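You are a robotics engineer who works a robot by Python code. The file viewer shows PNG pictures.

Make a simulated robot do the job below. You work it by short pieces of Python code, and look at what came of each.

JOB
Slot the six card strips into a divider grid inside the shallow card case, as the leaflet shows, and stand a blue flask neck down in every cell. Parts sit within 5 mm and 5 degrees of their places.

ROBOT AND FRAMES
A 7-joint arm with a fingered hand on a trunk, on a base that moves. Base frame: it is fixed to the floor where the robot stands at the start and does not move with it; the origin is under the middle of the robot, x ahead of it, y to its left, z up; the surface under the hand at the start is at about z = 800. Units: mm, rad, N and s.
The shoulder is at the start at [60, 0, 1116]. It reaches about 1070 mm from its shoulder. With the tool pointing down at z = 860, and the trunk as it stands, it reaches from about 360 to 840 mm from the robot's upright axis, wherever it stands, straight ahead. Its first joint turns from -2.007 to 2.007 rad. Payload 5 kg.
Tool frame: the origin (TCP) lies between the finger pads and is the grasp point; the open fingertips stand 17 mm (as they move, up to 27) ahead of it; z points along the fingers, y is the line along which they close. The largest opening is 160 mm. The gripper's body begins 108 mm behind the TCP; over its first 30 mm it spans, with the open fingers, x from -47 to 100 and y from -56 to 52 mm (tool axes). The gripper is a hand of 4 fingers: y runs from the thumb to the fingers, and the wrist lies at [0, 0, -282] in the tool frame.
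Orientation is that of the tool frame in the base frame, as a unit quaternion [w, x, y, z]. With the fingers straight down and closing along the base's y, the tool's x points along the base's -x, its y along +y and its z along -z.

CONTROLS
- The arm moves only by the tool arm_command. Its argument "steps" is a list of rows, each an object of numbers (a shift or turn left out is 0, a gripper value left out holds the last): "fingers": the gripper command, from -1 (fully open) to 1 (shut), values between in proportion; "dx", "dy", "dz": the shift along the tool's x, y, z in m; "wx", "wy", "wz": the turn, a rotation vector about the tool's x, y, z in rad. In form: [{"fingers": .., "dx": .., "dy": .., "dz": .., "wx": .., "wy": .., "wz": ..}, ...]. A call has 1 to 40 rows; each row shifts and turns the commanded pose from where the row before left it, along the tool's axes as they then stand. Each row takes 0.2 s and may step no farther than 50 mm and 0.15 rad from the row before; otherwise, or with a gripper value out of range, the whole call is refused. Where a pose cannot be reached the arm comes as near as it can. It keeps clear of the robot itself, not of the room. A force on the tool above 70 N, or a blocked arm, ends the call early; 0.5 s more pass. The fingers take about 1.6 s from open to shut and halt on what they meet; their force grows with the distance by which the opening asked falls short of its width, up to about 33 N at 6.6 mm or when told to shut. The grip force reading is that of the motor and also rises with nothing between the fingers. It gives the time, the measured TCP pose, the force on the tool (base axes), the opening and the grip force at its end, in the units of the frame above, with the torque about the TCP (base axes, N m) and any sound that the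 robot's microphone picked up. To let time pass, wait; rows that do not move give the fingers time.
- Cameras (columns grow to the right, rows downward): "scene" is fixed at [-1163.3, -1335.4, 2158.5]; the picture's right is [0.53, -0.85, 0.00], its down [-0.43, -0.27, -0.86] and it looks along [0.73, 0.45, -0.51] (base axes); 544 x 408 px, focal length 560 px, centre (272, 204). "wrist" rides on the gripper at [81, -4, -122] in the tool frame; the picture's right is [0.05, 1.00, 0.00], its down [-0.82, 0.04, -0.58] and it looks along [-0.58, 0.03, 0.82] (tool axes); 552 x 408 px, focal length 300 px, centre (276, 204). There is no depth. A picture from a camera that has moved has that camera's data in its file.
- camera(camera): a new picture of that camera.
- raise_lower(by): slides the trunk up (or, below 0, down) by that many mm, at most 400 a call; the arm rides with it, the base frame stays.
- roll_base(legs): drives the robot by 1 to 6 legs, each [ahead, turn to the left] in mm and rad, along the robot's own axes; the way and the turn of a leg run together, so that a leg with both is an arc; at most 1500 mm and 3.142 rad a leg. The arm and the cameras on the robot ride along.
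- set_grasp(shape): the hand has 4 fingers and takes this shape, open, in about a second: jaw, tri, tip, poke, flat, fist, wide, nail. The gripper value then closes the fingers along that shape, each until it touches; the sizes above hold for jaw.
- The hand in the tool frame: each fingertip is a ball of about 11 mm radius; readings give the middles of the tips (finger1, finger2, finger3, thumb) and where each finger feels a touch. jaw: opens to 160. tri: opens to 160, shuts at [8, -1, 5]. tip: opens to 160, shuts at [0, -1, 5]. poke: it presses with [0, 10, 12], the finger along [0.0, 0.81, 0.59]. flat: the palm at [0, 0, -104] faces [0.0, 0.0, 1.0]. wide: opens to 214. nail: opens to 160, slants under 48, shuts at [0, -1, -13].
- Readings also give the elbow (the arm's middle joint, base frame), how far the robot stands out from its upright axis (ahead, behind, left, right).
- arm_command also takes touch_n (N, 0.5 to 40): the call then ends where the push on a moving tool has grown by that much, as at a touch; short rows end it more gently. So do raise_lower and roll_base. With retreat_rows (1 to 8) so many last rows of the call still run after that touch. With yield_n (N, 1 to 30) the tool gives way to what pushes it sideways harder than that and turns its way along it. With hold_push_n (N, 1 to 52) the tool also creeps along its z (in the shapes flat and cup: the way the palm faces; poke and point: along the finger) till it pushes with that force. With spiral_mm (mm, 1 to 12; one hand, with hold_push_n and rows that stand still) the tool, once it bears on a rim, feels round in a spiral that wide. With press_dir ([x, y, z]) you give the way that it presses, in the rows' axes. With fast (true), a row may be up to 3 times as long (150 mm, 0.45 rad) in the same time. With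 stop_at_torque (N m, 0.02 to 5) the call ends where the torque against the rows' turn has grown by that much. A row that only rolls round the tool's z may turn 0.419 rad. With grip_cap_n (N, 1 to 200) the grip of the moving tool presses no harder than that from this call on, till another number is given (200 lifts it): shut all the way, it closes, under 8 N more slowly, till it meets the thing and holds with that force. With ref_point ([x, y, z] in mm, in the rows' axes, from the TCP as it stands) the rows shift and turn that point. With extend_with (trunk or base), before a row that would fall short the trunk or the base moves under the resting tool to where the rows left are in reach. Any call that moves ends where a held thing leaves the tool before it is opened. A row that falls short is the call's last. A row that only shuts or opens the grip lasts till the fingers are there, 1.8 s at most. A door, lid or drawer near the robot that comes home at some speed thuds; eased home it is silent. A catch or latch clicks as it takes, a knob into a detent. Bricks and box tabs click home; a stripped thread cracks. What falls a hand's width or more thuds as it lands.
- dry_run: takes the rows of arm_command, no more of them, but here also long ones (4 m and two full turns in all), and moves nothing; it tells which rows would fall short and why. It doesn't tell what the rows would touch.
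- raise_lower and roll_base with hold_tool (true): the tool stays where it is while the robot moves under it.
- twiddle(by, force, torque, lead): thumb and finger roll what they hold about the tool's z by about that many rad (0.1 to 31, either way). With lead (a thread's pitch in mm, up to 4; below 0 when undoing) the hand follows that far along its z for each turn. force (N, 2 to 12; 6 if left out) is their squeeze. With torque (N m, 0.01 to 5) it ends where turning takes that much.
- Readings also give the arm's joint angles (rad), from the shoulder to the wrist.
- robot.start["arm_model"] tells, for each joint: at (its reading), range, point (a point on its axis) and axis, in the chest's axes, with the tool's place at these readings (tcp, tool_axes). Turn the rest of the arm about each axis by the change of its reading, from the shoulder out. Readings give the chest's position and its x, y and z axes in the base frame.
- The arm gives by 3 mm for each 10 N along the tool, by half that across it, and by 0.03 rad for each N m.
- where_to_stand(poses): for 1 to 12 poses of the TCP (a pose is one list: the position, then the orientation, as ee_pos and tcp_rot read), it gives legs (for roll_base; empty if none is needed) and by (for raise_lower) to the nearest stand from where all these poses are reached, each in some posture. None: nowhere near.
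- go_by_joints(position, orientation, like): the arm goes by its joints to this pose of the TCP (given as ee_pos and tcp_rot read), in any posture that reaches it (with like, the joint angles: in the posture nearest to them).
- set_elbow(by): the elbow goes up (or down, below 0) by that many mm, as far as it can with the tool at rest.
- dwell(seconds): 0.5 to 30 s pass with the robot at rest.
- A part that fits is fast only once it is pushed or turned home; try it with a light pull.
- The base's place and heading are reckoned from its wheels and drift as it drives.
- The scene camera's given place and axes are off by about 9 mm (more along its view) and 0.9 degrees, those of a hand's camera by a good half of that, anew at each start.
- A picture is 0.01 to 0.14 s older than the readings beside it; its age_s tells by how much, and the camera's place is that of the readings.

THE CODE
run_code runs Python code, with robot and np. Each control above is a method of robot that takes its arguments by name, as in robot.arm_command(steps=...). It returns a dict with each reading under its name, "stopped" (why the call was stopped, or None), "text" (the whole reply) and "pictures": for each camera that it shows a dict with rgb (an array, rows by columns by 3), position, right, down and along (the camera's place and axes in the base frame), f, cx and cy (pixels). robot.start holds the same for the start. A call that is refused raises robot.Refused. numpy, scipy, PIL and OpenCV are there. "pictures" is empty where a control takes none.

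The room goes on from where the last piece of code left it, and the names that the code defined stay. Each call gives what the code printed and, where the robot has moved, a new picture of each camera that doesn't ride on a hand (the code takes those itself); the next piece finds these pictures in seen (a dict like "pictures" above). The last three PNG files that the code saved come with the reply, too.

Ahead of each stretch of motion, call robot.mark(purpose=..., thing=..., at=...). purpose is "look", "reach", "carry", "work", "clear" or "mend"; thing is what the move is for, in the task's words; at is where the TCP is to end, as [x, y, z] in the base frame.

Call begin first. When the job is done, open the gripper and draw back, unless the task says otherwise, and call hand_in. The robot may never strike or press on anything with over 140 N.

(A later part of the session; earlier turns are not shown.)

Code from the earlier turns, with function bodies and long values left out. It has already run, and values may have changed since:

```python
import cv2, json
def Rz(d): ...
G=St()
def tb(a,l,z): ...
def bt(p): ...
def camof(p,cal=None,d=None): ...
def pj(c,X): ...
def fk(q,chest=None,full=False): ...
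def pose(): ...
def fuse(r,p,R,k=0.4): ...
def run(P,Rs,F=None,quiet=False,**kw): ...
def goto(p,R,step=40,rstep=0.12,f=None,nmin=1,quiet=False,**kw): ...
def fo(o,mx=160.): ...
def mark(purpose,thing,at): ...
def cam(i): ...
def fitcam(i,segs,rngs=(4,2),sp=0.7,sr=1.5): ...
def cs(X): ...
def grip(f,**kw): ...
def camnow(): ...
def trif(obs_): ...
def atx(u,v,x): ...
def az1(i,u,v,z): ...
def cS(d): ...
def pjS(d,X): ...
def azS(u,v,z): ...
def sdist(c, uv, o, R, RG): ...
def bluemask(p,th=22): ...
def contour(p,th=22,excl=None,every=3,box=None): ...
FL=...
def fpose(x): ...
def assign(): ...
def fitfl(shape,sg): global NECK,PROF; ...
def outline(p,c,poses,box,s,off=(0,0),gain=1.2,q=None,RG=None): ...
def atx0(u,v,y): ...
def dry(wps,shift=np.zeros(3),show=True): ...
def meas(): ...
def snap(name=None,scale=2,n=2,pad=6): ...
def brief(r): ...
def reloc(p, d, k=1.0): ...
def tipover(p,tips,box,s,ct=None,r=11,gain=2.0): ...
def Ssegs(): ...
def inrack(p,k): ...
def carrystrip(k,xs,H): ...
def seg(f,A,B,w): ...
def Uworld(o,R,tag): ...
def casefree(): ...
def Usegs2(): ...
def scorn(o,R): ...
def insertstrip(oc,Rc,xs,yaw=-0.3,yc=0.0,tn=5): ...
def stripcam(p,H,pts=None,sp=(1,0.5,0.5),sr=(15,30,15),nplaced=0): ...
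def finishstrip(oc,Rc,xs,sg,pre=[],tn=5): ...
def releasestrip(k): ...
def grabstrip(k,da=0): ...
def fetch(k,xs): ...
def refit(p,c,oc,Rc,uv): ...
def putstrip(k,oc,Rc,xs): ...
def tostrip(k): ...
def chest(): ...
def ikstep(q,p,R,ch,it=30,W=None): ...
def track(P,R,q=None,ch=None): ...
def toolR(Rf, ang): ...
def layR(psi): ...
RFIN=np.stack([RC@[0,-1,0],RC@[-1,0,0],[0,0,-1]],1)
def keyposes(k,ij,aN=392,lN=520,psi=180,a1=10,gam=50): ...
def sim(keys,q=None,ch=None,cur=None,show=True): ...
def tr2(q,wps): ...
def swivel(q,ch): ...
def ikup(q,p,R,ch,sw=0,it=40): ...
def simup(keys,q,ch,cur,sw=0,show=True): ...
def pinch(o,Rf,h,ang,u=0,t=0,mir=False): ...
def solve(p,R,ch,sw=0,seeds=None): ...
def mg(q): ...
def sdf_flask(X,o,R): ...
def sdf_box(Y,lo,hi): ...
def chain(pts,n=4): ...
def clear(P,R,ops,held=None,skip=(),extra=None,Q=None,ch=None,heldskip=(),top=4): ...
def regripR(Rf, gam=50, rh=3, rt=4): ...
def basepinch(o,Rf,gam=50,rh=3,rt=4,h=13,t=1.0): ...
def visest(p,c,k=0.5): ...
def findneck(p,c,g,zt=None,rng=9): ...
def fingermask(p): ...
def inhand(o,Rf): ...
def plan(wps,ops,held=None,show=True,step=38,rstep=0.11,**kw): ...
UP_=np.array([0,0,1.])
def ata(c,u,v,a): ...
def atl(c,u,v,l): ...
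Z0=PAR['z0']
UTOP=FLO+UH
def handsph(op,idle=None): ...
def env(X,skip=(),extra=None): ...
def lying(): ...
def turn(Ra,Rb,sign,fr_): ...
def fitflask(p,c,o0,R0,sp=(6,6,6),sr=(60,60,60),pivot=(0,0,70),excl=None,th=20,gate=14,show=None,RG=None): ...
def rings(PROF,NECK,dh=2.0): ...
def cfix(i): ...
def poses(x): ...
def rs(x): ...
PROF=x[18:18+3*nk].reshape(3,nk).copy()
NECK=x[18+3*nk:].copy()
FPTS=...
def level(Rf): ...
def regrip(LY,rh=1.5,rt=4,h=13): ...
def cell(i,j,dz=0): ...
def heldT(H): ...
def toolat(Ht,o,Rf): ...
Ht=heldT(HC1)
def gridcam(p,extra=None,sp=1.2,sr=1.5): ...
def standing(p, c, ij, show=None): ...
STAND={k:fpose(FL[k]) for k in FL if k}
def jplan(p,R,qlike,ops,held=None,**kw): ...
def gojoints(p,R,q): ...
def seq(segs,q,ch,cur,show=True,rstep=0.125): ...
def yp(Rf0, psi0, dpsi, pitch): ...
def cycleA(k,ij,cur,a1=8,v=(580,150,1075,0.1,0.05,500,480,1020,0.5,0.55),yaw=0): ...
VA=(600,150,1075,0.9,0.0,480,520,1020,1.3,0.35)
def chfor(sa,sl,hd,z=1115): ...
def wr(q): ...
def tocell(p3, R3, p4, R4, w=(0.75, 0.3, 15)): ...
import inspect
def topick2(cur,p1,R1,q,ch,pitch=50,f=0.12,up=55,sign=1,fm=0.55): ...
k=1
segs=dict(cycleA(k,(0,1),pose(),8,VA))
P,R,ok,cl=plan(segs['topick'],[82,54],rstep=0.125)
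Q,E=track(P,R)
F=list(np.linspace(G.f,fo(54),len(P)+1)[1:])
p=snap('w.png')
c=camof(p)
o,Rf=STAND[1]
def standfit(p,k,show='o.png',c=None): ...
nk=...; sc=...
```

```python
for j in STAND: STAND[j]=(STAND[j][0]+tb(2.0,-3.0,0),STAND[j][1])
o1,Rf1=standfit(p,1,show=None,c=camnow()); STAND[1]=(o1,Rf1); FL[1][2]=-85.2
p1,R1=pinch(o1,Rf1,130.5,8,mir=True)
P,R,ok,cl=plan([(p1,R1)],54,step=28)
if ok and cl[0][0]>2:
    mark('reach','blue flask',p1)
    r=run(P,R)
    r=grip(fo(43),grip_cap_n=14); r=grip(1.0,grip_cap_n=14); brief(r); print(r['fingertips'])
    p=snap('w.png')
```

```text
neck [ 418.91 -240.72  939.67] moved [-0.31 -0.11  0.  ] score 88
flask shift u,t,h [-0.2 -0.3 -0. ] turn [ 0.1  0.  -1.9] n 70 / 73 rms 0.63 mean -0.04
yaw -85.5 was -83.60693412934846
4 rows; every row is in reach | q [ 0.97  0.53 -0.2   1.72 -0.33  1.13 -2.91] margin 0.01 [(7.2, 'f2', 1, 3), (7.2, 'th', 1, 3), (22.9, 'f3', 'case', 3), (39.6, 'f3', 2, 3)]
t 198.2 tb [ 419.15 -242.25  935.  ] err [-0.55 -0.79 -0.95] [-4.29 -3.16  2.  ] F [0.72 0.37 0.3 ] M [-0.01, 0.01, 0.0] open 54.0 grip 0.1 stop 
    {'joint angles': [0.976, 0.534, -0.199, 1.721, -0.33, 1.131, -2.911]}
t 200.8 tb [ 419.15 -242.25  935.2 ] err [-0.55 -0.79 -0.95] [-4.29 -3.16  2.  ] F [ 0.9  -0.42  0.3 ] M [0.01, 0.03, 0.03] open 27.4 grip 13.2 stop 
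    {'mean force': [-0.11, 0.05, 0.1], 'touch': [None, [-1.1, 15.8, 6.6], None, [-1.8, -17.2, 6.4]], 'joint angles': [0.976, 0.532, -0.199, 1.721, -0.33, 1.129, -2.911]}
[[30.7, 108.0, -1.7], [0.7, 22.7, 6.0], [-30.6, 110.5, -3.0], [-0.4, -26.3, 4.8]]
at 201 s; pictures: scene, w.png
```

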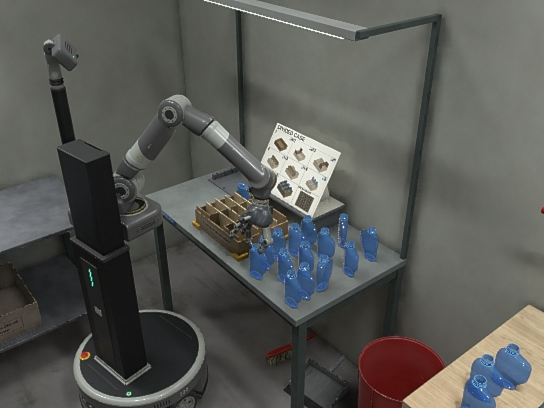

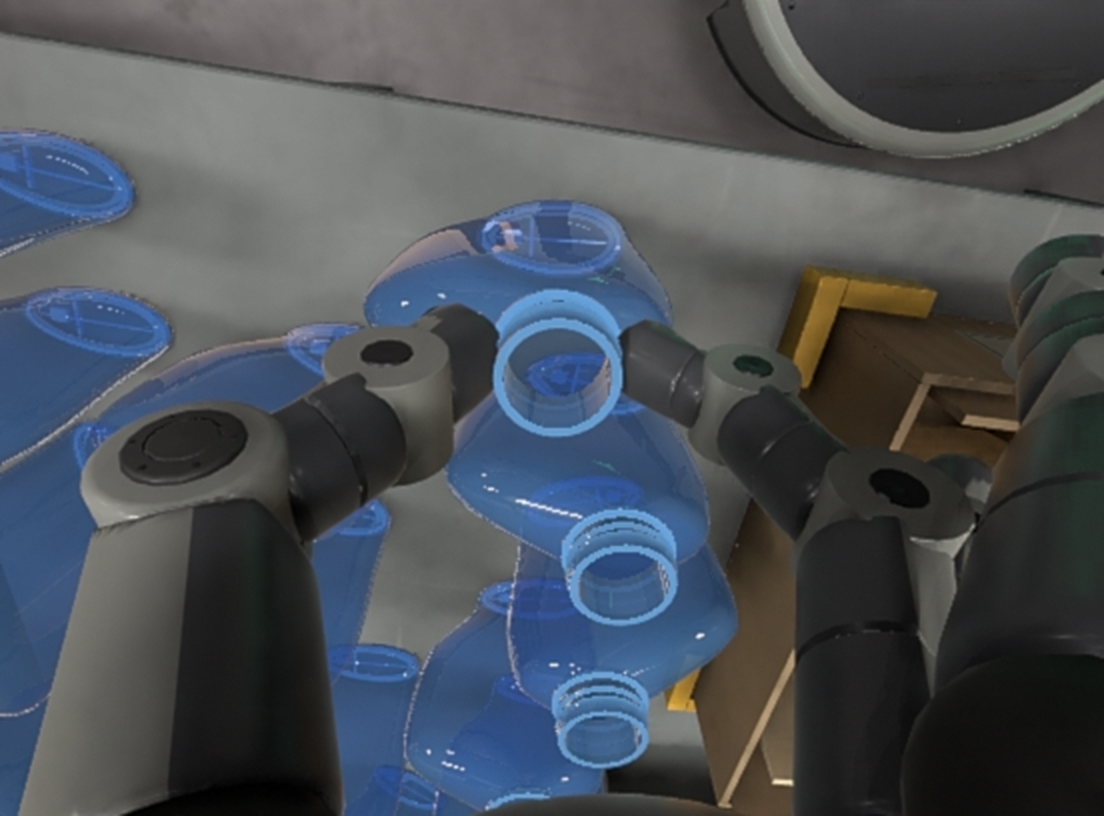

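```python
for l in G.log[-22:]: print(l['time'],bt(G.oR@l['ee_pos']+G.ot),bt(l['force']),l['opening'],(l['stopped'] or '')[:40])
o,Rf=STAND[1]; H1=inhand(o,Rf); print(H1)
segs=dict(cycleA(1,(0,1),pose(),8,VA))
G.idle=(95,110)
P,R,ok,cl=plan(segs['carry'],27,held=H1,rstep=0.125,skip=(1,),top=8)
print(clear(P[:-2],R[:-2],27,H1,skip=(1,),heldskip=('table',),top=6))
print(np.array([bt(p) for p in P[::3]]))
```

```text
153.5 [ 620.8  272.  1024.1] [ 0.2  -0.25 -0.1 ] 160.1 
154.0 [ 620.71  271.96 1024.  ] [ 0.08  1.52 -0.1 ] 160.1 
155.8 [619.57 269.84 935.6 ] [-0.17 -0.7  -0.1 ] 67.3 
157.1 [619.57 269.84 936.  ] [ 0.09  0.03 -0.3 ] 42.0 
158.6 [619.57 269.84 936.  ] [-0.76 -1.13  0.4 ] 25.9 
163.0 [380.12 547.97 971.2 ] [-0.92  0.2  -0.5 ] 25.8 
164.6 [381.26 567.46 830.9 ] [-0.56 -0.52 -0.8 ] 25.8 
165.7 [382.62 569.56 819.9 ] [-0.21 -0.29  0.  ] 25.8 
167.3 [382.55 569.75 819.9 ] [ 0.2  -0.25 -0.3 ] 57.1 
172.7 [488.15 485.74 897.1 ] [-0.15 -0.48 -0.8 ] 92.2 
174.4 [475.71 486.81 822.  ] [0.45 0.8  0.3 ] 85.1 
175.5 [475.39 487.12 821.8 ] [-0.24  0.66 -0.8 ] 71.0 
176.8 [475.28 486.55 822.2 ] [-1.42 -1.37  2.7 ] 60.2 
177.9 [474.96 485.68 873.  ] [0.03 0.22 0.  ] 60.2 
181.5 [ 650.1   178.46 1050.5 ] [ 0.13 -0.06 -0.1 ] 59.6 
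187.8 [652.52 174.77 933.8 ] [0.33 0.55 0.4 ] 59.8 stopped in row 17: the force on the tool
189.3 [652.65 174.71 933.7 ] [-0.19 -0.07 -0.3 ] 80.8 
190.6 [ 651.95  172.86 1018.5 ] [-0.61  0.2   0.2 ] 80.9 
196.9 [ 420.61 -240.11 1016.6 ] [-0.73 -0.05  0.8 ] 54.3 
198.2 [ 419.15 -242.25  935.  ] [0.72 0.37 0.3 ] 54.0 
199.3 [ 419.15 -242.25  935.4 ] [ 0.1  -0.28 -0.2 ] 40.7 
200.8 [ 419.15 -242.25  935.2 ] [ 0.9  -0.42  0.3 ] 27.4 
(array([-18.2 ,   1.34, 134.04]), array([[ 0.  , -0.99,  0.14],
       [-1.  , -0.  , -0.  ],
       [ 0.  , -0.14, -0.99]]))
35 rows; every row is in reach | q [-1.19  1.19  0.16  1.64 -1.76  2.12  0.65] margin 0.0 [(5.1, 'flask', 'table', 34), (12.9, 'f2', 'table', 34), (14.5, 'th', 'table', 34), (14.8, 'flask', 2, 5), (22.2, 'flask', 'case', 17), (22.3, 'f1', 'table', 34), (26.0, 'flask', 'legL', 34), (31.1, 'flask', 'c00', 15)]
[(14.8, 'flask', 2, 5), (22.2, 'flask', 'case', 17), (31.1, 'flask', 'c00', 15), (39.3, 'f2', 2, 0), (39.9, 'f3', 'case', 0), (41.6, 'flask', 6, 0)]
[[ 419.51 -241.73  954.27]
 [ 421.18 -238.23 1066.03]
 [ 464.99 -143.13 1083.2 ]
 [ 511.92  -41.23 1080.35]
 [ 558.2    60.96 1077.37]
 [ 578.79  170.32 1069.73]
 [ 558.1   279.2  1055.79]
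 [ 523.82  384.9  1040.08]
 [ 486.18  487.93 1018.07]
 [ 444.    538.17  969.5 ]
 [ 407.97  556.35  918.97]
 [ 379.55  570.69  843.82]]
at 201 s; pictures: scene
```

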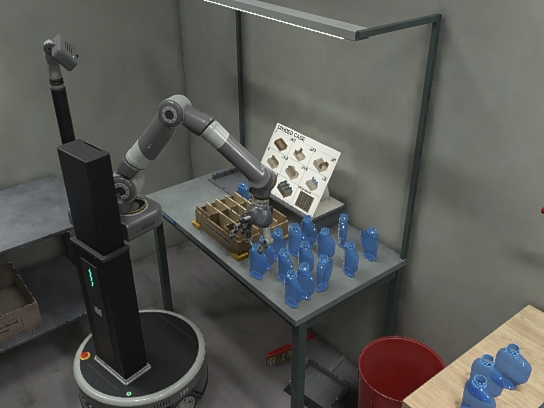

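```python
p2,R2=P[-1]-UP_*6,R[-1]
mark('carry','blue flask',p2)
r=run(P,R); STAND.pop(1)
p=snap('w.png'); print(bt(p2))
e,Re=pose(); og,Rg=e+Re@H1[0],Re@H1[1]
o,Rf=fitflask(p,camnow(),og,Rg,sp=(2,2,2),sr=(60,40,60),pivot=(0,0,130),excl=fingermask(p),show='o.png')
print('base',bt(o),'neck',bt(o+Rf[:,2]*130.5),'u',bt(Rf[:,0]),'lowest',(o+FPTS@Rf.T)[:,2].min()-Z0)
```

```text
t 208.3 tb [379.3  571.64 825.9 ] err [-0.26  0.95  0.79] [-0.5  -0.16  6.58] F [-0.52 -0.62 -0.5 ] M [-0.01, 0.01, 0.02] open 27.2 grip 14.2 stop 
    {'touch': [None, [-1.0, 15.9, 5.6], None, [-1.9, -16.2, 3.7]], 'joint angles': [-1.21, 1.175, 0.14, 1.648, -1.73, 2.087, 0.654]}
[379.55 570.69 819.11]
flask shift u,t,h [-0.4 -0.7  0.6] turn [ 6.2  1.9 -4.1] n 55 / 251 rms 1.47 mean 0.06
base [485.87 489.42 835.88] neck [383.54 569.55 824.13] u [-0.61 -0.79 -0.07] lowest 5.646054504199583
at 208 s; pictures: scene, w.png, o.png
```

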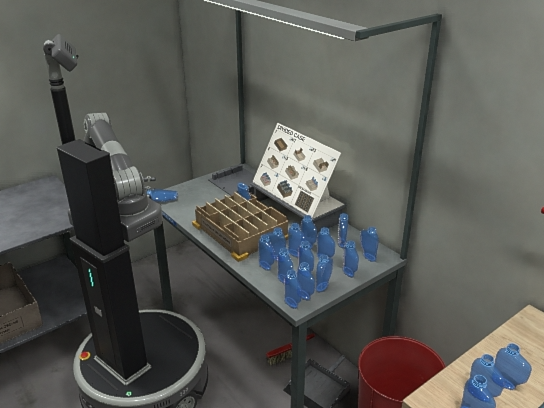

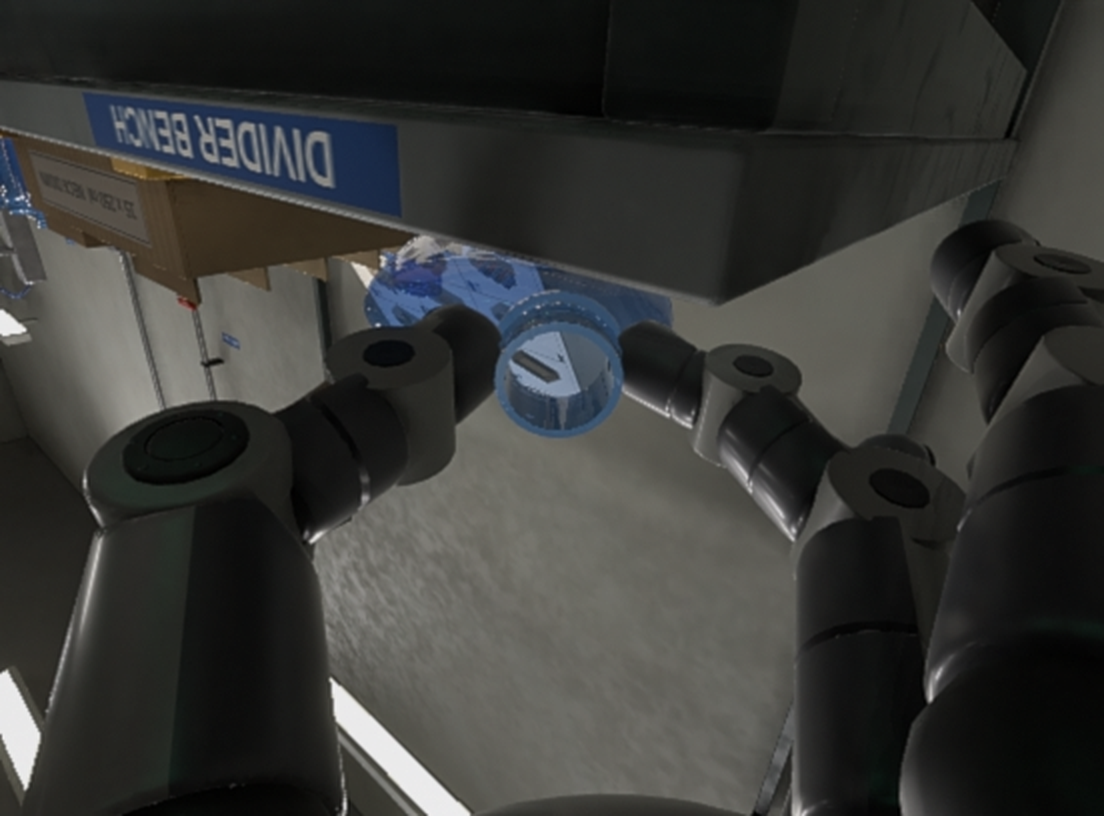

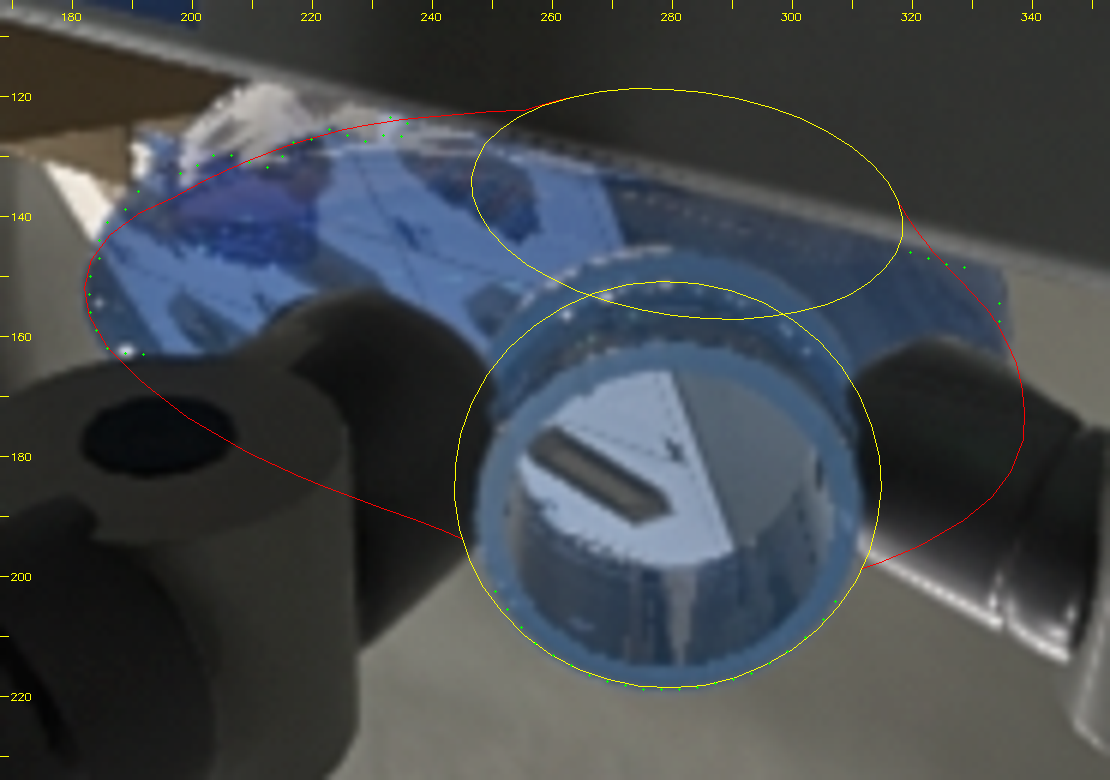

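```python
r=goto(p2,R2,step=3.2,touch_n=2.5)
r=grip(fo(58)); brief(r)
RL_=layR(140); LY=lying(); print('lying base',bt(LY[0]))
def swingA(LY,sign=-1):
    p2,R2=pose(); p3,R3=regrip(LY,rt=5,h=14); pa=p2-R2[:,2]*22+UP_*75; ph=p3+UP_*62-R3[:,2]*15
    return [(pa,turn(R2,R3,sign,0.08),30),((pa+ph)/2+UP_*25,turn(R2,R3,sign,0.54),0),(ph,R3)]
G.idle=(95,110,124)
P,R,ok,cl=plan(swingA(LY),[58,58,75,92,92],rstep=0.125,extra={'lying':LY},top=6)
```

```text
t 209.1 tb [380.06 569.26 818.8 ] err [ 0.51 -1.43 -0.31] [ 2.19  2.68 -3.65] F [-0.5  -0.39  1.1 ] M [-0.04, -0.04, 0.03] open 27.2 grip 14.1 stop 
    {'touch': [None, [-2.1, 17.4, 6.7], None, [-1.3, -17.6, 6.2]], 'joint angles': [-1.206, 1.19, 0.138, 1.635, -1.724, 2.086, 0.661]}
t 210.6 tb [380.02 569.67 818.6 ] err [ 0.51 -1.43 -0.31] [ 2.19  2.68 -3.65] F [-0.68  0.71  0.3 ] M [-0.01, 0.01, 0.02] open 57.1 grip 0.0 stop 
    {'mean force': [0.03, 0.21, 0.42], 'joint angles': [-1.204, 1.189, 0.14, 1.635, -1.724, 2.084, 0.661]}
lying base [484.17 483.54 817.9 ]
26 rows; every row is in reach | q [-0.4   0.67 -0.32  1.84  0.29  1.54  1.57] margin 0.26 [(14.0, 'f2', 'lying', 0), (16.4, 'th', 'lying', 0), (23.0, 'f1', 'table', 0), (25.5, 'f2', 'table', 0), (31.4, 'th', 'table', 0), (39.5, 'f1', 'legL', 0)]
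at 211 s; pictures: scene
```

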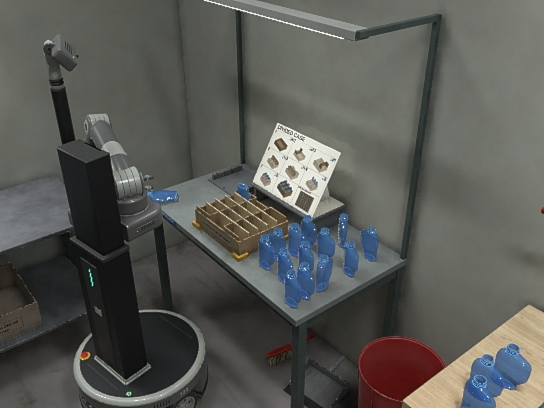

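```python
def opens(n,ops): return [fo(x) for x in np.interp(np.linspace(0,1,n),np.linspace(0,1,len(ops)),ops)]
mark('reach','blue flask',regrip(LY,rt=5,h=14)[0])
r=run(P,R,opens(len(P),[58,58,75,92,92]))
p=snap('w.png')
LY2=fitflask(p,camnow(),*LY,sp=(6,1.0,6),sr=(25,80,150),excl=fingermask(p),show='o.png')
print(bt(LY2[0]),bt(LY2[1][:,0]),bt(LY2[1][:,2]))
```

```text
t 216.2 tb [485.95 486.21 896.9 ] err [ 0.83 -0.23  0.88] [ 2.12  2.37 -0.31] F [ 0.13 -0.06 -0.2 ] M [0.02, 0.04, -0.01] open 91.4 grip 0.0 stop 
    {'joint angles': [-0.415, 0.681, -0.344, 1.84, 0.298, 1.55, 1.553]}
flask shift u,t,h [ 4.3 -0.2 -1. ] turn [-0.6 -3.1 -6.8] n 138 / 185 rms 0.52 mean -0.02
[479.72 476.89 816.84] [-0.68 -0.72 -0.12] [-0.73  0.68  0.01]
at 216 s; pictures: scene, w.png, o.png
```

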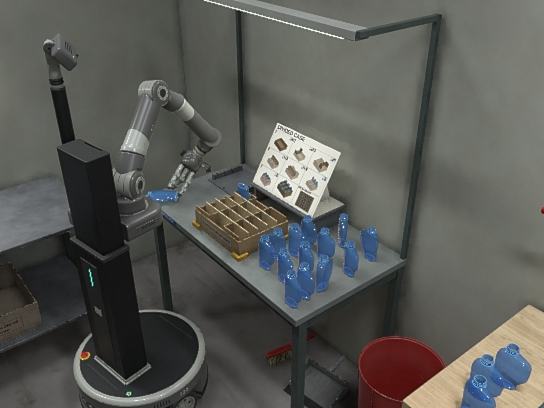

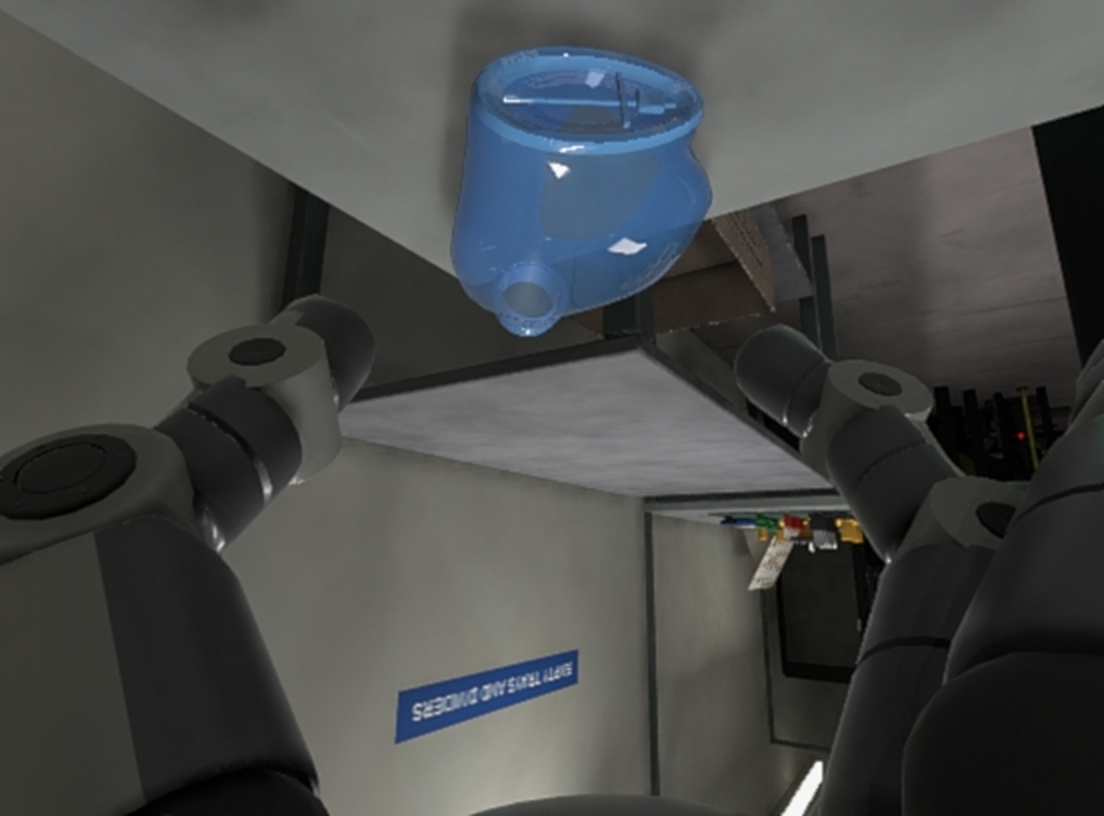

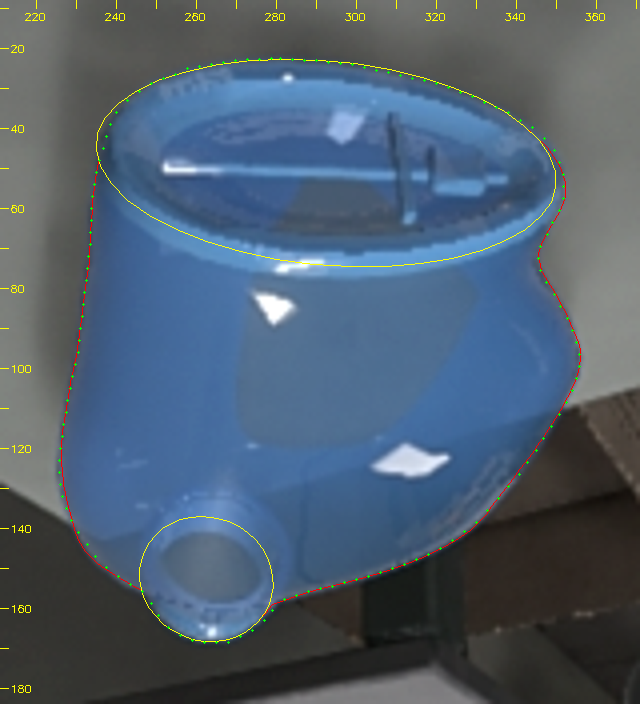

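```python
p3,R3=regrip(LY2,rt=5,h=14)
P,R,ok,cl=plan([(p3-R3[:,2]*6+UP_*22,R3,15),(p3,R3)],[92,86,84],step=26,extra={'lying':LY2},top=8)
G.idle=(95,102); print(clear([p3],[R3],60,top=5))
if ok and cl[0][0]>0:
    r=run(P,R,opens(len(P),[92,86,84]))
    r=grip(fo(73),grip_cap_n=12); r=grip(fo(56),grip_cap_n=12); brief(r); print(r['fingertips'])
    p=snap('w.png')
    o,Rf=fitflask(p,camnow(),*LY2,sp=(4,3,4),sr=(60,80,150),pivot=(0,0,10),excl=fingermask(p),show='o.png'); Hn=inhand(o,Rf); print(Hn,Ht)
```

```text
4 rows; every row is in reach | q [-0.41  0.8  -0.33  1.89  0.47  1.39  1.52] margin 0.68 [(-9.0, 'f1', 'table', 3), (6.8, 'th', 'table', 3), (7.9, 'th', 'lying', 3), (8.1, 'f2', 'table', 3), (8.1, 'f2', 'lying', 3), (29.6, 'f3', 'table', 3), (30.3, 'f3', 'lying', 3), (43.2, 'cam', 'table', 3)]
[(-9.0, 'f1', 'table', 0), (7.1, 'th', 'table', 0), (7.8, 'f2', 'table', 0), (29.6, 'f3', 'table', 0), (43.2, 'cam', 'table', 0)]
at 216 s; pictures: scene
```

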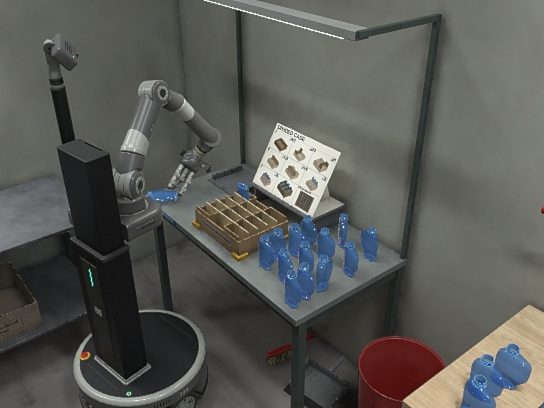

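```python
for l in G.log[-22:]: print(l['time'],l['opening'],l['grip_force'],l['fingertips'][0],l['fingertips'][2],l.get('touch'))
for rh in (1.5,3,4):
    p3,R3=regrip(LY2,rh=rh,rt=5,h=14)
    print(rh,[round((p3+R3@np.array(t))[2]-11-Z0,1) for t in ([30,124,-15],[30,115,-7],[30,108,-2],[30,100,2],[0,-43,4],[0,42,6])])
    H=(R3.T@(LY2[0]-p3),R3.T@LY2[1]); p4,R4=toolat(H,cell(0,1,-2),RFIN)
    print('   at cell',[round((p4+R4@np.array(t))[2]-11-UTOP,1) for t in ([-30,124,-15],[-30,108,-2],[-30,100,2],[-30,95,3])],cs(p4+R4@np.array([-30,100,2])))
```

```text
158.6 25.9 14.4 [30.0, 105.4, -0.5] [-30.8, 112.5, -3.7] [None, [-1.8, 16.2, 7.7], None, [-3.2, -17.8, 5.5]]
163.0 25.8 14.4 [30.7, 101.9, 1.7] [-29.6, 93.8, 4.0] [None, [-1.6, 15.5, 5.4], None, [-2.0, -15.7, 4.4]]
164.6 25.8 14.1 [30.7, 101.9, 1.7] [-29.6, 93.8, 4.0] [None, [-1.9, 14.6, 5.5], None, [-2.7, -16.4, 3.5]]
165.7 25.8 14.5 [30.7, 101.9, 1.7] [-29.6, 93.8, 4.0] [None, [-1.8, 16.5, 7.3], None, [-2.3, -16.9, 5.9]]
167.3 57.1 0.1 [29.7, 123.6, -13.8] [-30.4, 125.2, -14.9] None
172.7 92.2 0.1 [29.4, 124.9, -14.6] [-30.4, 125.2, -14.9] None
174.4 85.1 0.2 [29.4, 124.9, -14.6] [-30.4, 125.2, -14.9] None
175.5 71.0 0.0 [29.7, 122.1, -12.1] [-30.1, 120.3, -11.1] None
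176.8 60.2 11.8 [29.3, 110.7, -2.5] [-30.3, 110.4, -2.7] [[35.7, 110.3, 3.0], [0.6, 33.2, 9.9], None, [-2.1, -33.5, 1.6]]
177.9 60.2 11.8 [30.4, 102.1, 2.4] [-29.5, 97.3, 3.0] [None, [0.7, 33.2, 9.0], None, [-2.5, -32.8, 2.1]]
181.5 59.6 11.6 [28.9, 95.0, 4.7] [-29.8, 94.9, 4.6] [None, [1.1, 32.7, 8.9], None, [-1.5, -33.3, 1.4]]
187.8 59.8 11.9 [28.9, 95.0, 4.7] [-29.8, 94.9, 4.6] [None, [1.4, 33.0, 9.0], None, [-1.8, -32.5, 2.3]]
189.3 80.8 0.1 [29.3, 119.9, -10.8] [-30.3, 124.3, -13.8] None
190.6 80.9 0.0 [29.4, 124.6, -14.8] [-30.0, 124.7, -15.5] None
196.9 54.3 0.0 [29.7, 122.0, -12.2] [-30.5, 123.6, -14.1] None
198.2 54.0 0.1 [29.6, 116.5, -7.8] [-30.5, 123.6, -14.1] None
199.3 40.7 0.1 [31.0, 124.5, -15.1] [-30.1, 123.1, -12.7] None
200.8 27.4 13.2 [30.7, 108.0, -1.7] [-30.6, 110.5, -3.0] [None, [-1.1, 15.8, 6.6], None, [-1.8, -17.2, 6.4]]
208.3 27.2 14.2 [30.0, 95.1, 4.0] [-30.0, 96.7, 4.2] [None, [-1.0, 15.9, 5.6], None, [-1.9, -16.2, 3.7]]
209.1 27.2 14.1 [30.0, 95.1, 4.0] [-30.0, 96.7, 4.2] [None, [-2.1, 17.4, 6.7], None, [-1.3, -17.6, 6.2]]
210.6 57.1 0.0 [30.0, 125.3, -14.7] [-30.6, 124.4, -15.3] None
216.2 91.4 0.0 [30.1, 124.0, -14.8] [-30.6, 124.4, -15.3] None
1.5 [np.float64(6.6), np.float64(0.3), np.float64(-3.7), np.float64(-7.0), np.float64(7.1), np.float64(7.8)]
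   at cell [np.float64(12.9), np.float64(3.3), np.float64(0.1), np.float64(-1.0)] [ 61.6  -84.59 914.79]
3 [np.float64(9.8), np.float64(3.2), np.float64(-1.0), np.float64(-4.5), np.float64(5.9), np.float64(8.8)]
   at cell [np.float64(12.8), np.float64(3.3), np.float64(0.0), np.float64(-1.0)] [ 59.09 -83.62 914.76]
4 [np.float64(11.8), np.float64(5.1), np.float64(0.8), np.float64(-2.7), np.float64(5.2), np.float64(9.6)]
   at cell [np.float64(12.8), np.float64(3.2), np.float64(0.0), np.float64(-1.0)] [ 57.43 -82.93 914.74]
at 216 s; pictures: none, as the robot has not moved
```

```python
p3,R3=regrip(LY2,rh=4,rt=5,h=14)
Hp=(R3.T@(LY2[0]+LY2[1][:,2]*1.5-p3),R3.T@LY2[1]); print(Hp)
p4,R4=toolat(Hp,cell(0,1),RFIN)
segs=[('regrip',[(p3-R3[:,2]*6+UP_*22,R3,15),(p3,R3)]),('tocell',[(p3+UP_*50,R3,40),((p3+p4)/2+UP_*158,turn(R3,R4,1,0.5),80),(p4+UP_*133,R4,20),(p4+UP_*115,R4)]),('place',[(p4,R4)]),('out',[(p4+UP_*70,R4)])]
q=np.array(G.last['joint angles']); ch=chest()
qq,cc,oo=seq(segs,q,ch,pose())
G.idle=(95,110)
P,R,Q,E=oo[1]; print(clear(P[1:],R[1:],60,Hp,Q=Q[1:],ch=ch,top=6)); print(Q); print(oo[2][2])
for w in [(0.8,0.7,25),(0.75,0.3,15),(0.8,0.5,0)]:
    Ht0=Ht; Ht=Hp; s2=[segs[0],('tocell',tocell(p3,R3,p4,R4,w))]+segs[2:]; Ht=Ht0
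    print(w); seq(s2,q,ch,pose())
```

```text
(array([10.65,  2.26, -1.42]), array([[ 0.05, -0.63, -0.77],
       [ 0.98,  0.19, -0.09],
       [ 0.2 , -0.75,  0.63]]))
regrip   3 [-0.42  0.82 -0.33  1.86  0.43  1.43  1.56] sw 14 margin 0.71 j 4 err 0.001 maxdq 0.07
tocell   17 [ 1.43 -0.    0.96  2.45 -0.02 -0.22  1.58] sw 0 margin 0.12 j 4 err 0.001 maxdq 1.57
place    5 [ 1.22  0.44  0.8   2.5   0.5  -0.71  1.12] sw -18 margin 0.07 j 4 err 0.001 maxdq 0.19
out      3 [ 1.35  0.18  0.93  2.48  0.4  -0.42  1.18] sw -9 margin 0.07 j 4 err 0.0 maxdq 0.15
[(15.0, 'flask', 'case', 15), (22.0, 'flask', 'c00', 13), (47.7, 'f1', 'table', 0), (47.8, 'flask', 'table', 0), (54.7, 'f1', 'case', 4), (58.3, 'th', 'table', 0)]
[[-0.42  0.78 -0.34  1.87  0.4   1.45  1.57]
 [-0.44  0.69 -0.37  1.89  0.34  1.47  1.6 ]
 [-0.47  0.6  -0.42  1.92  0.28  1.43  1.62]
 [-0.5   0.52 -0.47  1.96  0.22  1.38  1.64]
 [-0.53  0.43 -0.52  1.99  0.14  1.32  1.67]
 [-0.56  0.35 -0.57  2.01  0.07  1.26  1.7 ]
 [-0.59  0.27 -0.61  2.04 -0.02  1.2   1.74]
 [-0.62  0.19 -0.65  2.07 -0.11  1.13  1.78]
 [-0.64  0.11 -0.68  2.1  -0.22  1.04  1.83]
 [-0.65  0.03 -0.71  2.15 -0.32  0.94  1.89]
 [-0.64 -0.03 -0.73  2.2  -0.43  0.82  1.96]
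 [-0.62 -0.07 -0.74  2.25 -0.54  0.68  2.04]
 [-0.57 -0.11 -0.74  2.31 -0.66  0.53  2.14]
 [-0.49 -0.12 -0.74  2.35 -0.82  0.37  2.28]
 [-0.31 -0.1  -0.65  2.4  -1.15  0.18  2.6 ]
 [ 1.26 -0.06  0.79  2.43 -0.32 -0.14  1.87]
 [ 1.43 -0.    0.96  2.45 -0.02 -0.22  1.58]]
[[ 1.42  0.06  0.97  2.46  0.2  -0.28  1.37]
 [ 1.35  0.17  0.92  2.48  0.39 -0.4   1.2 ]
 [ 1.28  0.28  0.86  2.49  0.46 -0.53  1.14]
 [ 1.24  0.39  0.82  2.5   0.49 -0.65  1.12]
 [ 1.22  0.44  0.8   2.5   0.5  -0.71  1.12]]
(0.8, 0.7, 25)
regrip   3 [-0.42  0.82 -0.33  1.86  0.43  1.43  1.56] sw 14 margin 0.71 j 4 err 0.001 maxdq 0.07
tocell   21 [-1.06 -0.02 -1.52  2.45  0.07 -0.22  1.48] sw -1 margin 0.12 j 4 err 0.001 maxdq 0.46
place    5 [-1.95 -0.31 -2.41  2.51  0.37 -0.57  1.23] sw -12 margin 0.0 j 1 err 0.064 maxdq 0.3
out      3 [-1.89 -0.16 -2.33  2.48  0.34 -0.41  1.25] sw -7 margin 0.0 j 1 err 0.024 maxdq 0.1
(0.75, 0.3, 15)
regrip   3 [-0.42  0.82 -0.33  1.86  0.43  1.43  1.56] sw 14 margin 0.71 j 4 err 0.001 maxdq 0.07
tocell   22 [ 0.45  0.   -0.02  2.45 -0.01 -0.23  1.57] sw 0 margin 0.12 j 4 err 0.001 maxdq 0.49
place    5 [ 0.45  0.32 -0.02  2.5   0.14 -0.65  1.65] sw 0 margin 0.07 j 4 err 0.001 maxdq 0.11
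out      3 [ 0.45  0.11 -0.02  2.48  0.06 -0.39  1.59] sw 0 margin 0.07 j 4 err 0.0 maxdq 0.13
(0.8, 0.5, 0)
regrip   3 [-0.42  0.82 -0.33  1.86  0.43  1.43  1.56] sw 14 margin 0.71 j 4 err 0.001 maxdq 0.07
tocell   20 [ 0.58  0.    0.11  2.45 -0.01 -0.23  1.57] sw 0 margin 0.12 j 4 err 0.001 maxdq 0.72
place    5 [ 0.56  0.32  0.1   2.5   0.18 -0.65  1.58] sw -2 margin 0.07 j 4 err 0.001 maxdq 0.11
out      3 [ 0.57  0.11  0.11  2.48  0.09 -0.39  1.55] sw -1 margin 0.07 j 4 err 0.0 maxdq 0.13
at 216 s; pictures: none, as the robot has not moved
```

```python
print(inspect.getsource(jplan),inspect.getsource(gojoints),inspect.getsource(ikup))
for l in G.log[-22:-8]: print(l['time'],l['joint angles'],round(swivel(np.array(l['joint angles']),ch)))
for sw in (14,25,35,45,55):
    q0,e=ikup(q,*pose(),ch,sw,100); print('swivel',sw,q0,'elbow z',fk(q0,ch,True)[2][3][2].round())
    qq,cc,oo=seq(segs[:3],q0,ch,pose())
```

```text
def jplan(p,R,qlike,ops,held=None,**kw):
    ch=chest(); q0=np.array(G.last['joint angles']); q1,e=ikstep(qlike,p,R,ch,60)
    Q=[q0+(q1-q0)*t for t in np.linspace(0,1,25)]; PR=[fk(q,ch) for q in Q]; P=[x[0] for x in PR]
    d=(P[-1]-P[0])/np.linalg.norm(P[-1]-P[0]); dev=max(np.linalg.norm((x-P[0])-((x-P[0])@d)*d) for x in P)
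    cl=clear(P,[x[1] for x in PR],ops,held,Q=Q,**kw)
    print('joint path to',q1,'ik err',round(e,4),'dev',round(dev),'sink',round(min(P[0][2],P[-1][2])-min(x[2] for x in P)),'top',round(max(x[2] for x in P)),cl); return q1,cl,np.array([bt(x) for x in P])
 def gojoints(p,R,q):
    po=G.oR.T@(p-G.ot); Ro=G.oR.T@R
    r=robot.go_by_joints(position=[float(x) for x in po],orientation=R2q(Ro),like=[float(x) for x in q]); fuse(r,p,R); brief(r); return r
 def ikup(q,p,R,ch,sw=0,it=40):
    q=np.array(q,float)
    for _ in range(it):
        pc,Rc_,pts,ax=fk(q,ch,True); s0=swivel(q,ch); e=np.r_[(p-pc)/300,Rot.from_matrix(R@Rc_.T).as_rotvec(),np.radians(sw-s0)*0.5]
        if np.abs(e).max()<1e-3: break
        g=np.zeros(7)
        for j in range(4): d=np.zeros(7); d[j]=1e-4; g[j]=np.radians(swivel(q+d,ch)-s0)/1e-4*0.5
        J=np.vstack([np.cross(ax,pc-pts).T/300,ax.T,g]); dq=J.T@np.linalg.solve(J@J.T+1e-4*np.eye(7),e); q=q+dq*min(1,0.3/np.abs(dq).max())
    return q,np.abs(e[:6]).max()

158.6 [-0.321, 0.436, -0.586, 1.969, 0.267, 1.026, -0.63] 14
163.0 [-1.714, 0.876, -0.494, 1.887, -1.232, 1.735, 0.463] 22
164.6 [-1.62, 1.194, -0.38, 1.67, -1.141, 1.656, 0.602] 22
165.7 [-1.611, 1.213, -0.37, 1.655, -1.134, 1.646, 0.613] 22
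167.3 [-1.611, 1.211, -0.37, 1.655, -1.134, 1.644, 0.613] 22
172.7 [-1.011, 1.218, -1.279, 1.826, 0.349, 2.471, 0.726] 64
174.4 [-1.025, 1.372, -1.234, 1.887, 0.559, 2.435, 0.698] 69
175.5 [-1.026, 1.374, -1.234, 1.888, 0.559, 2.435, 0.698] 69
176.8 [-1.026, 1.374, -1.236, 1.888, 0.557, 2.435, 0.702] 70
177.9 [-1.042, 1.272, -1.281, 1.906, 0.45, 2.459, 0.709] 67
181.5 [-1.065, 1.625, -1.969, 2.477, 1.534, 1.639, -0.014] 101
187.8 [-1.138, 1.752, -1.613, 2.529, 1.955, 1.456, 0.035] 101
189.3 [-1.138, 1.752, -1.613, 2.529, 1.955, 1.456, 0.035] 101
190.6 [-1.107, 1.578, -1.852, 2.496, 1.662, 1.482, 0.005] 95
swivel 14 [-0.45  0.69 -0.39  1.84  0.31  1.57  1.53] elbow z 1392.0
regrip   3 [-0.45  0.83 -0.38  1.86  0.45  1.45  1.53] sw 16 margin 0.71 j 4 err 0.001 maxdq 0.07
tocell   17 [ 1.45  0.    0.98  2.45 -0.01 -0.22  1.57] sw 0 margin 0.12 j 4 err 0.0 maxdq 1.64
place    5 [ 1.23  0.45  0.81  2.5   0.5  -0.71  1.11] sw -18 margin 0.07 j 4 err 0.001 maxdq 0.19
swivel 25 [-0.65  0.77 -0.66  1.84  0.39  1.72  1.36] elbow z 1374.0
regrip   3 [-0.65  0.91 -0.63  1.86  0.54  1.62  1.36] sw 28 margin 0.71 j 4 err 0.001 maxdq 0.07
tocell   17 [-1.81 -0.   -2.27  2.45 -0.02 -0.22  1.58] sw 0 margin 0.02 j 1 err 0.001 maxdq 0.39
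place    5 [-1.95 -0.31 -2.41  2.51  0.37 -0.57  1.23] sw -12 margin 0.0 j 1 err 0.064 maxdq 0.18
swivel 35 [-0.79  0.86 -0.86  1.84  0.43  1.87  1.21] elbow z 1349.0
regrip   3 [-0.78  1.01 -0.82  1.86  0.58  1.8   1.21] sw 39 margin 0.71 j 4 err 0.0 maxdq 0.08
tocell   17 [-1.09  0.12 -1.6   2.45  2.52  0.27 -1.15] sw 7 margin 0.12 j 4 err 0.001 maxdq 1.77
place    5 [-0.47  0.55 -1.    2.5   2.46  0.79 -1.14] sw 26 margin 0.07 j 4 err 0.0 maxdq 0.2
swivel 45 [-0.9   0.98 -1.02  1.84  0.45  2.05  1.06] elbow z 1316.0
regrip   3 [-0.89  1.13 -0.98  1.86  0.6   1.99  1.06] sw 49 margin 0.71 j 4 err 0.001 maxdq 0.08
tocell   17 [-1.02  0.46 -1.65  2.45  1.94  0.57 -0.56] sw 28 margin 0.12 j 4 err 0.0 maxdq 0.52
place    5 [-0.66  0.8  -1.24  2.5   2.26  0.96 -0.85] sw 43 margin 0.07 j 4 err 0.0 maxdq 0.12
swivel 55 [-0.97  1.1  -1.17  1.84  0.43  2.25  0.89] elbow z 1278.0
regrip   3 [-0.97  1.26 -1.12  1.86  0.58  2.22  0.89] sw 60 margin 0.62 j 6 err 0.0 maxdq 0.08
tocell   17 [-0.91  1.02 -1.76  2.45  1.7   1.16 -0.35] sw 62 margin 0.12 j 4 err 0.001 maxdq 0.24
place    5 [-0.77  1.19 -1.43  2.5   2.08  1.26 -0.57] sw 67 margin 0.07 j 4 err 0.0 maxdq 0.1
at 216 s; pictures: none, as the robot has not moved
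```

```python
def jsim(q0,q1,ops,held=None,n=25,**kw):
    ch=chest(); Q=[q0+(q1-q0)*t for t in np.linspace(0,1,n)]; PR=[fk(q,ch) for q in Q]; P=[x[0] for x in PR]
    d=(P[-1]-P[0])/np.linalg.norm(P[-1]-P[0]); dev=max(np.linalg.norm((x-P[0])-((x-P[0])@d)*d) for x in P)
    cl=clear(P,[x[1] for x in PR],ops,held,Q=Q,**kw)
    print('to',q1,'dev',round(dev),'sink',round(min(P[0][2],P[-1][2])-min(x[2] for x in P)),'top',round(max(x[2] for x in P)),cl); return np.array([bt(x) for x in P])
qq,cc,oo=seq([segs[0],('lift',[(p3+UP_*110,R3)])],q,ch,pose())
for sw in (50,70,90):
    qe=solve(p4+UP_*125,R4,ch,sw); qe,e=ikup(np.array([-0.91,1.02,-1.76,2.45,1.7,1.16,-0.35]),p4+UP_*125,R4,ch,sw,100)
    X=jsim(qq,qe,60,Hp); print(X[::3].round().tolist())
```

```text
regrip   3 [-0.42  0.82 -0.33  1.86  0.43  1.43  1.56] sw 14 margin 0.71 j 4 err 0.001 maxdq 0.07
lift     4 [-0.45  0.6  -0.37  1.88  0.26  1.6   1.64] sw 12 margin 0.69 j 4 err 0.001 maxdq 0.07
to [-0.97  0.82 -1.75  2.44  1.71  0.94 -0.36] dev 108 sink 45 top 1059 [(-47.1, 'f3', 'case', 15), (-46.5, 'f1', 'case', 14), (-45.4, 'flask', 'case', 19), (-34.5, 'flask', 'c00', 21)]
[[473.0, 485.0, 932.0], [498.0, 462.0, 910.0], [530.0, 430.0, 894.0], [565.0, 387.0, 888.0], [600.0, 333.0, 893.0], [630.0, 271.0, 913.0], [652.0, 203.0, 949.0], [659.0, 134.0, 998.0], [650.0, 67.0, 1059.0]]
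to [-0.89  1.14 -1.82  2.44  1.63  1.31 -0.32] dev 135 sink 79 top 1059 [(-64.1, 'f1', 'case', 15), (-63.1, 'f3', 'case', 16), (-51.7, 'flask', 'case', 21), (-47.5, 'f2', 'case', 16)]
[[473.0, 485.0, 932.0], [490.0, 454.0, 899.0], [512.0, 414.0, 873.0], [540.0, 364.0, 856.0], [570.0, 305.0, 855.0], [600.0, 240.0, 873.0], [627.0, 175.0, 912.0], [645.0, 115.0, 975.0], [650.0, 67.0, 1059.0]]
to [-0.79  1.46 -1.91  2.44  1.57  1.68 -0.31] dev 167 sink 106 top 1059 [(-64.8, 'f3', 'case', 15), (-64.7, 'f1', 'case', 15), (-62.8, 'f2', 'case', 15), (-51.6, 'flask', 'case', 20)]
[[473.0, 485.0, 932.0], [483.0, 445.0, 889.0], [499.0, 396.0, 855.0], [521.0, 338.0, 832.0], [547.0, 272.0, 828.0], [577.0, 202.0, 846.0], [606.0, 139.0, 891.0], [632.0, 90.0, 963.0], [650.0, 67.0, 1059.0]]
at 216 s; pictures: none, as the robot has not moved
```

```python
print(G.last['elbow'],fk(np.array(G.last['joint angles']),ch,True)[2][3])
mark('reach','blue flask',p3)
r=robot.set_elbow(by=-135); e0=pose(); fuse(r,*e0); brief(r); print(r['elbow'],swivel(np.array(r['joint angles']),chest()))
p=snap('w.png')
LY3=fitflask(p,camnow(),*LY2,sp=(6,1.0,6),sr=(25,80,150),excl=fingermask(p))
p3,R3=regrip(LY3,rh=4,rt=5,h=14); Hp=(R3.T@(LY3[0]+LY3[1][:,2]*1.5-p3),R3.T@LY3[1]); p4,R4=toolat(Hp,cell(0,1),RFIN)
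segs=[('regrip',[(p3-R3[:,2]*6+UP_*22,R3,15),(p3,R3)]),('tocell',[(p3+UP_*60,R3,40),((p3+p4)/2+UP_*175,turn(R3,R4,1,0.5),80),(p4+UP_*145,R4,20),(p4+UP_*118,R4)]),('place',[(p4,R4)]),('out',[(p4+UP_*70,R4)])]
q=np.array(G.last['joint angles']); ch=chest(); qq,cc,oo=seq(segs,q,ch,pose())
P,R,Q,E=oo[1]; print(clear(P[1:],R[1:],60,Hp,Q=Q[1:],ch=ch,top=6))
```

```text
[460.6, 209.5, 1394.7] [ 462.83  211.6  1393.83]
t 218.4 tb [486.67 486.58 896.1 ] err [ 1.21  0.23 -0.27] [-2.33 -2.55  3.  ] F [-0.24  0.66 -0.5 ] M [-0.02, -0.02, -0.01] open 91.4 grip 0.1 stop 
    {'joint angles': [-1.002, 1.168, -1.239, 1.84, 0.391, 2.374, 0.78]}
[463.7, 402.6, 1253.4] 60.44209829236835
flask shift u,t,h [0.1 0.5 0.7] turn [-0.4 -0.1  0.2] n 138 / 184 rms 0.49 mean 0.01
regrip   3 [-1.01  1.33 -1.2   1.86  0.55  2.36  0.79] sw 66 margin 0.49 j 6 err 0.0 maxdq 0.08
tocell   18 [-0.86  1.2  -1.82  2.45  1.65  1.37 -0.34] sw 73 margin 0.12 j 4 err 0.0 maxdq 0.2
place    5 [-0.78  1.37 -1.49  2.5   2.03  1.41 -0.49] sw 78 margin 0.06 j 4 err 0.0 maxdq 0.1
out      3 [-0.83  1.25 -1.68  2.48  1.81  1.38 -0.41] sw 74 margin 0.06 j 4 err 0.0 maxdq 0.11
[(18.0, 'flask', 'case', 16), (23.7, 'flask', 'c00', 13), (48.1, 'f1', 'table', 0), (50.5, 'flask', 'table', 0), (58.5, 'th', 'table', 0), (62.5, 'f2', 'table', 0)]
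at 218 s; pictures: scene, w.png
```

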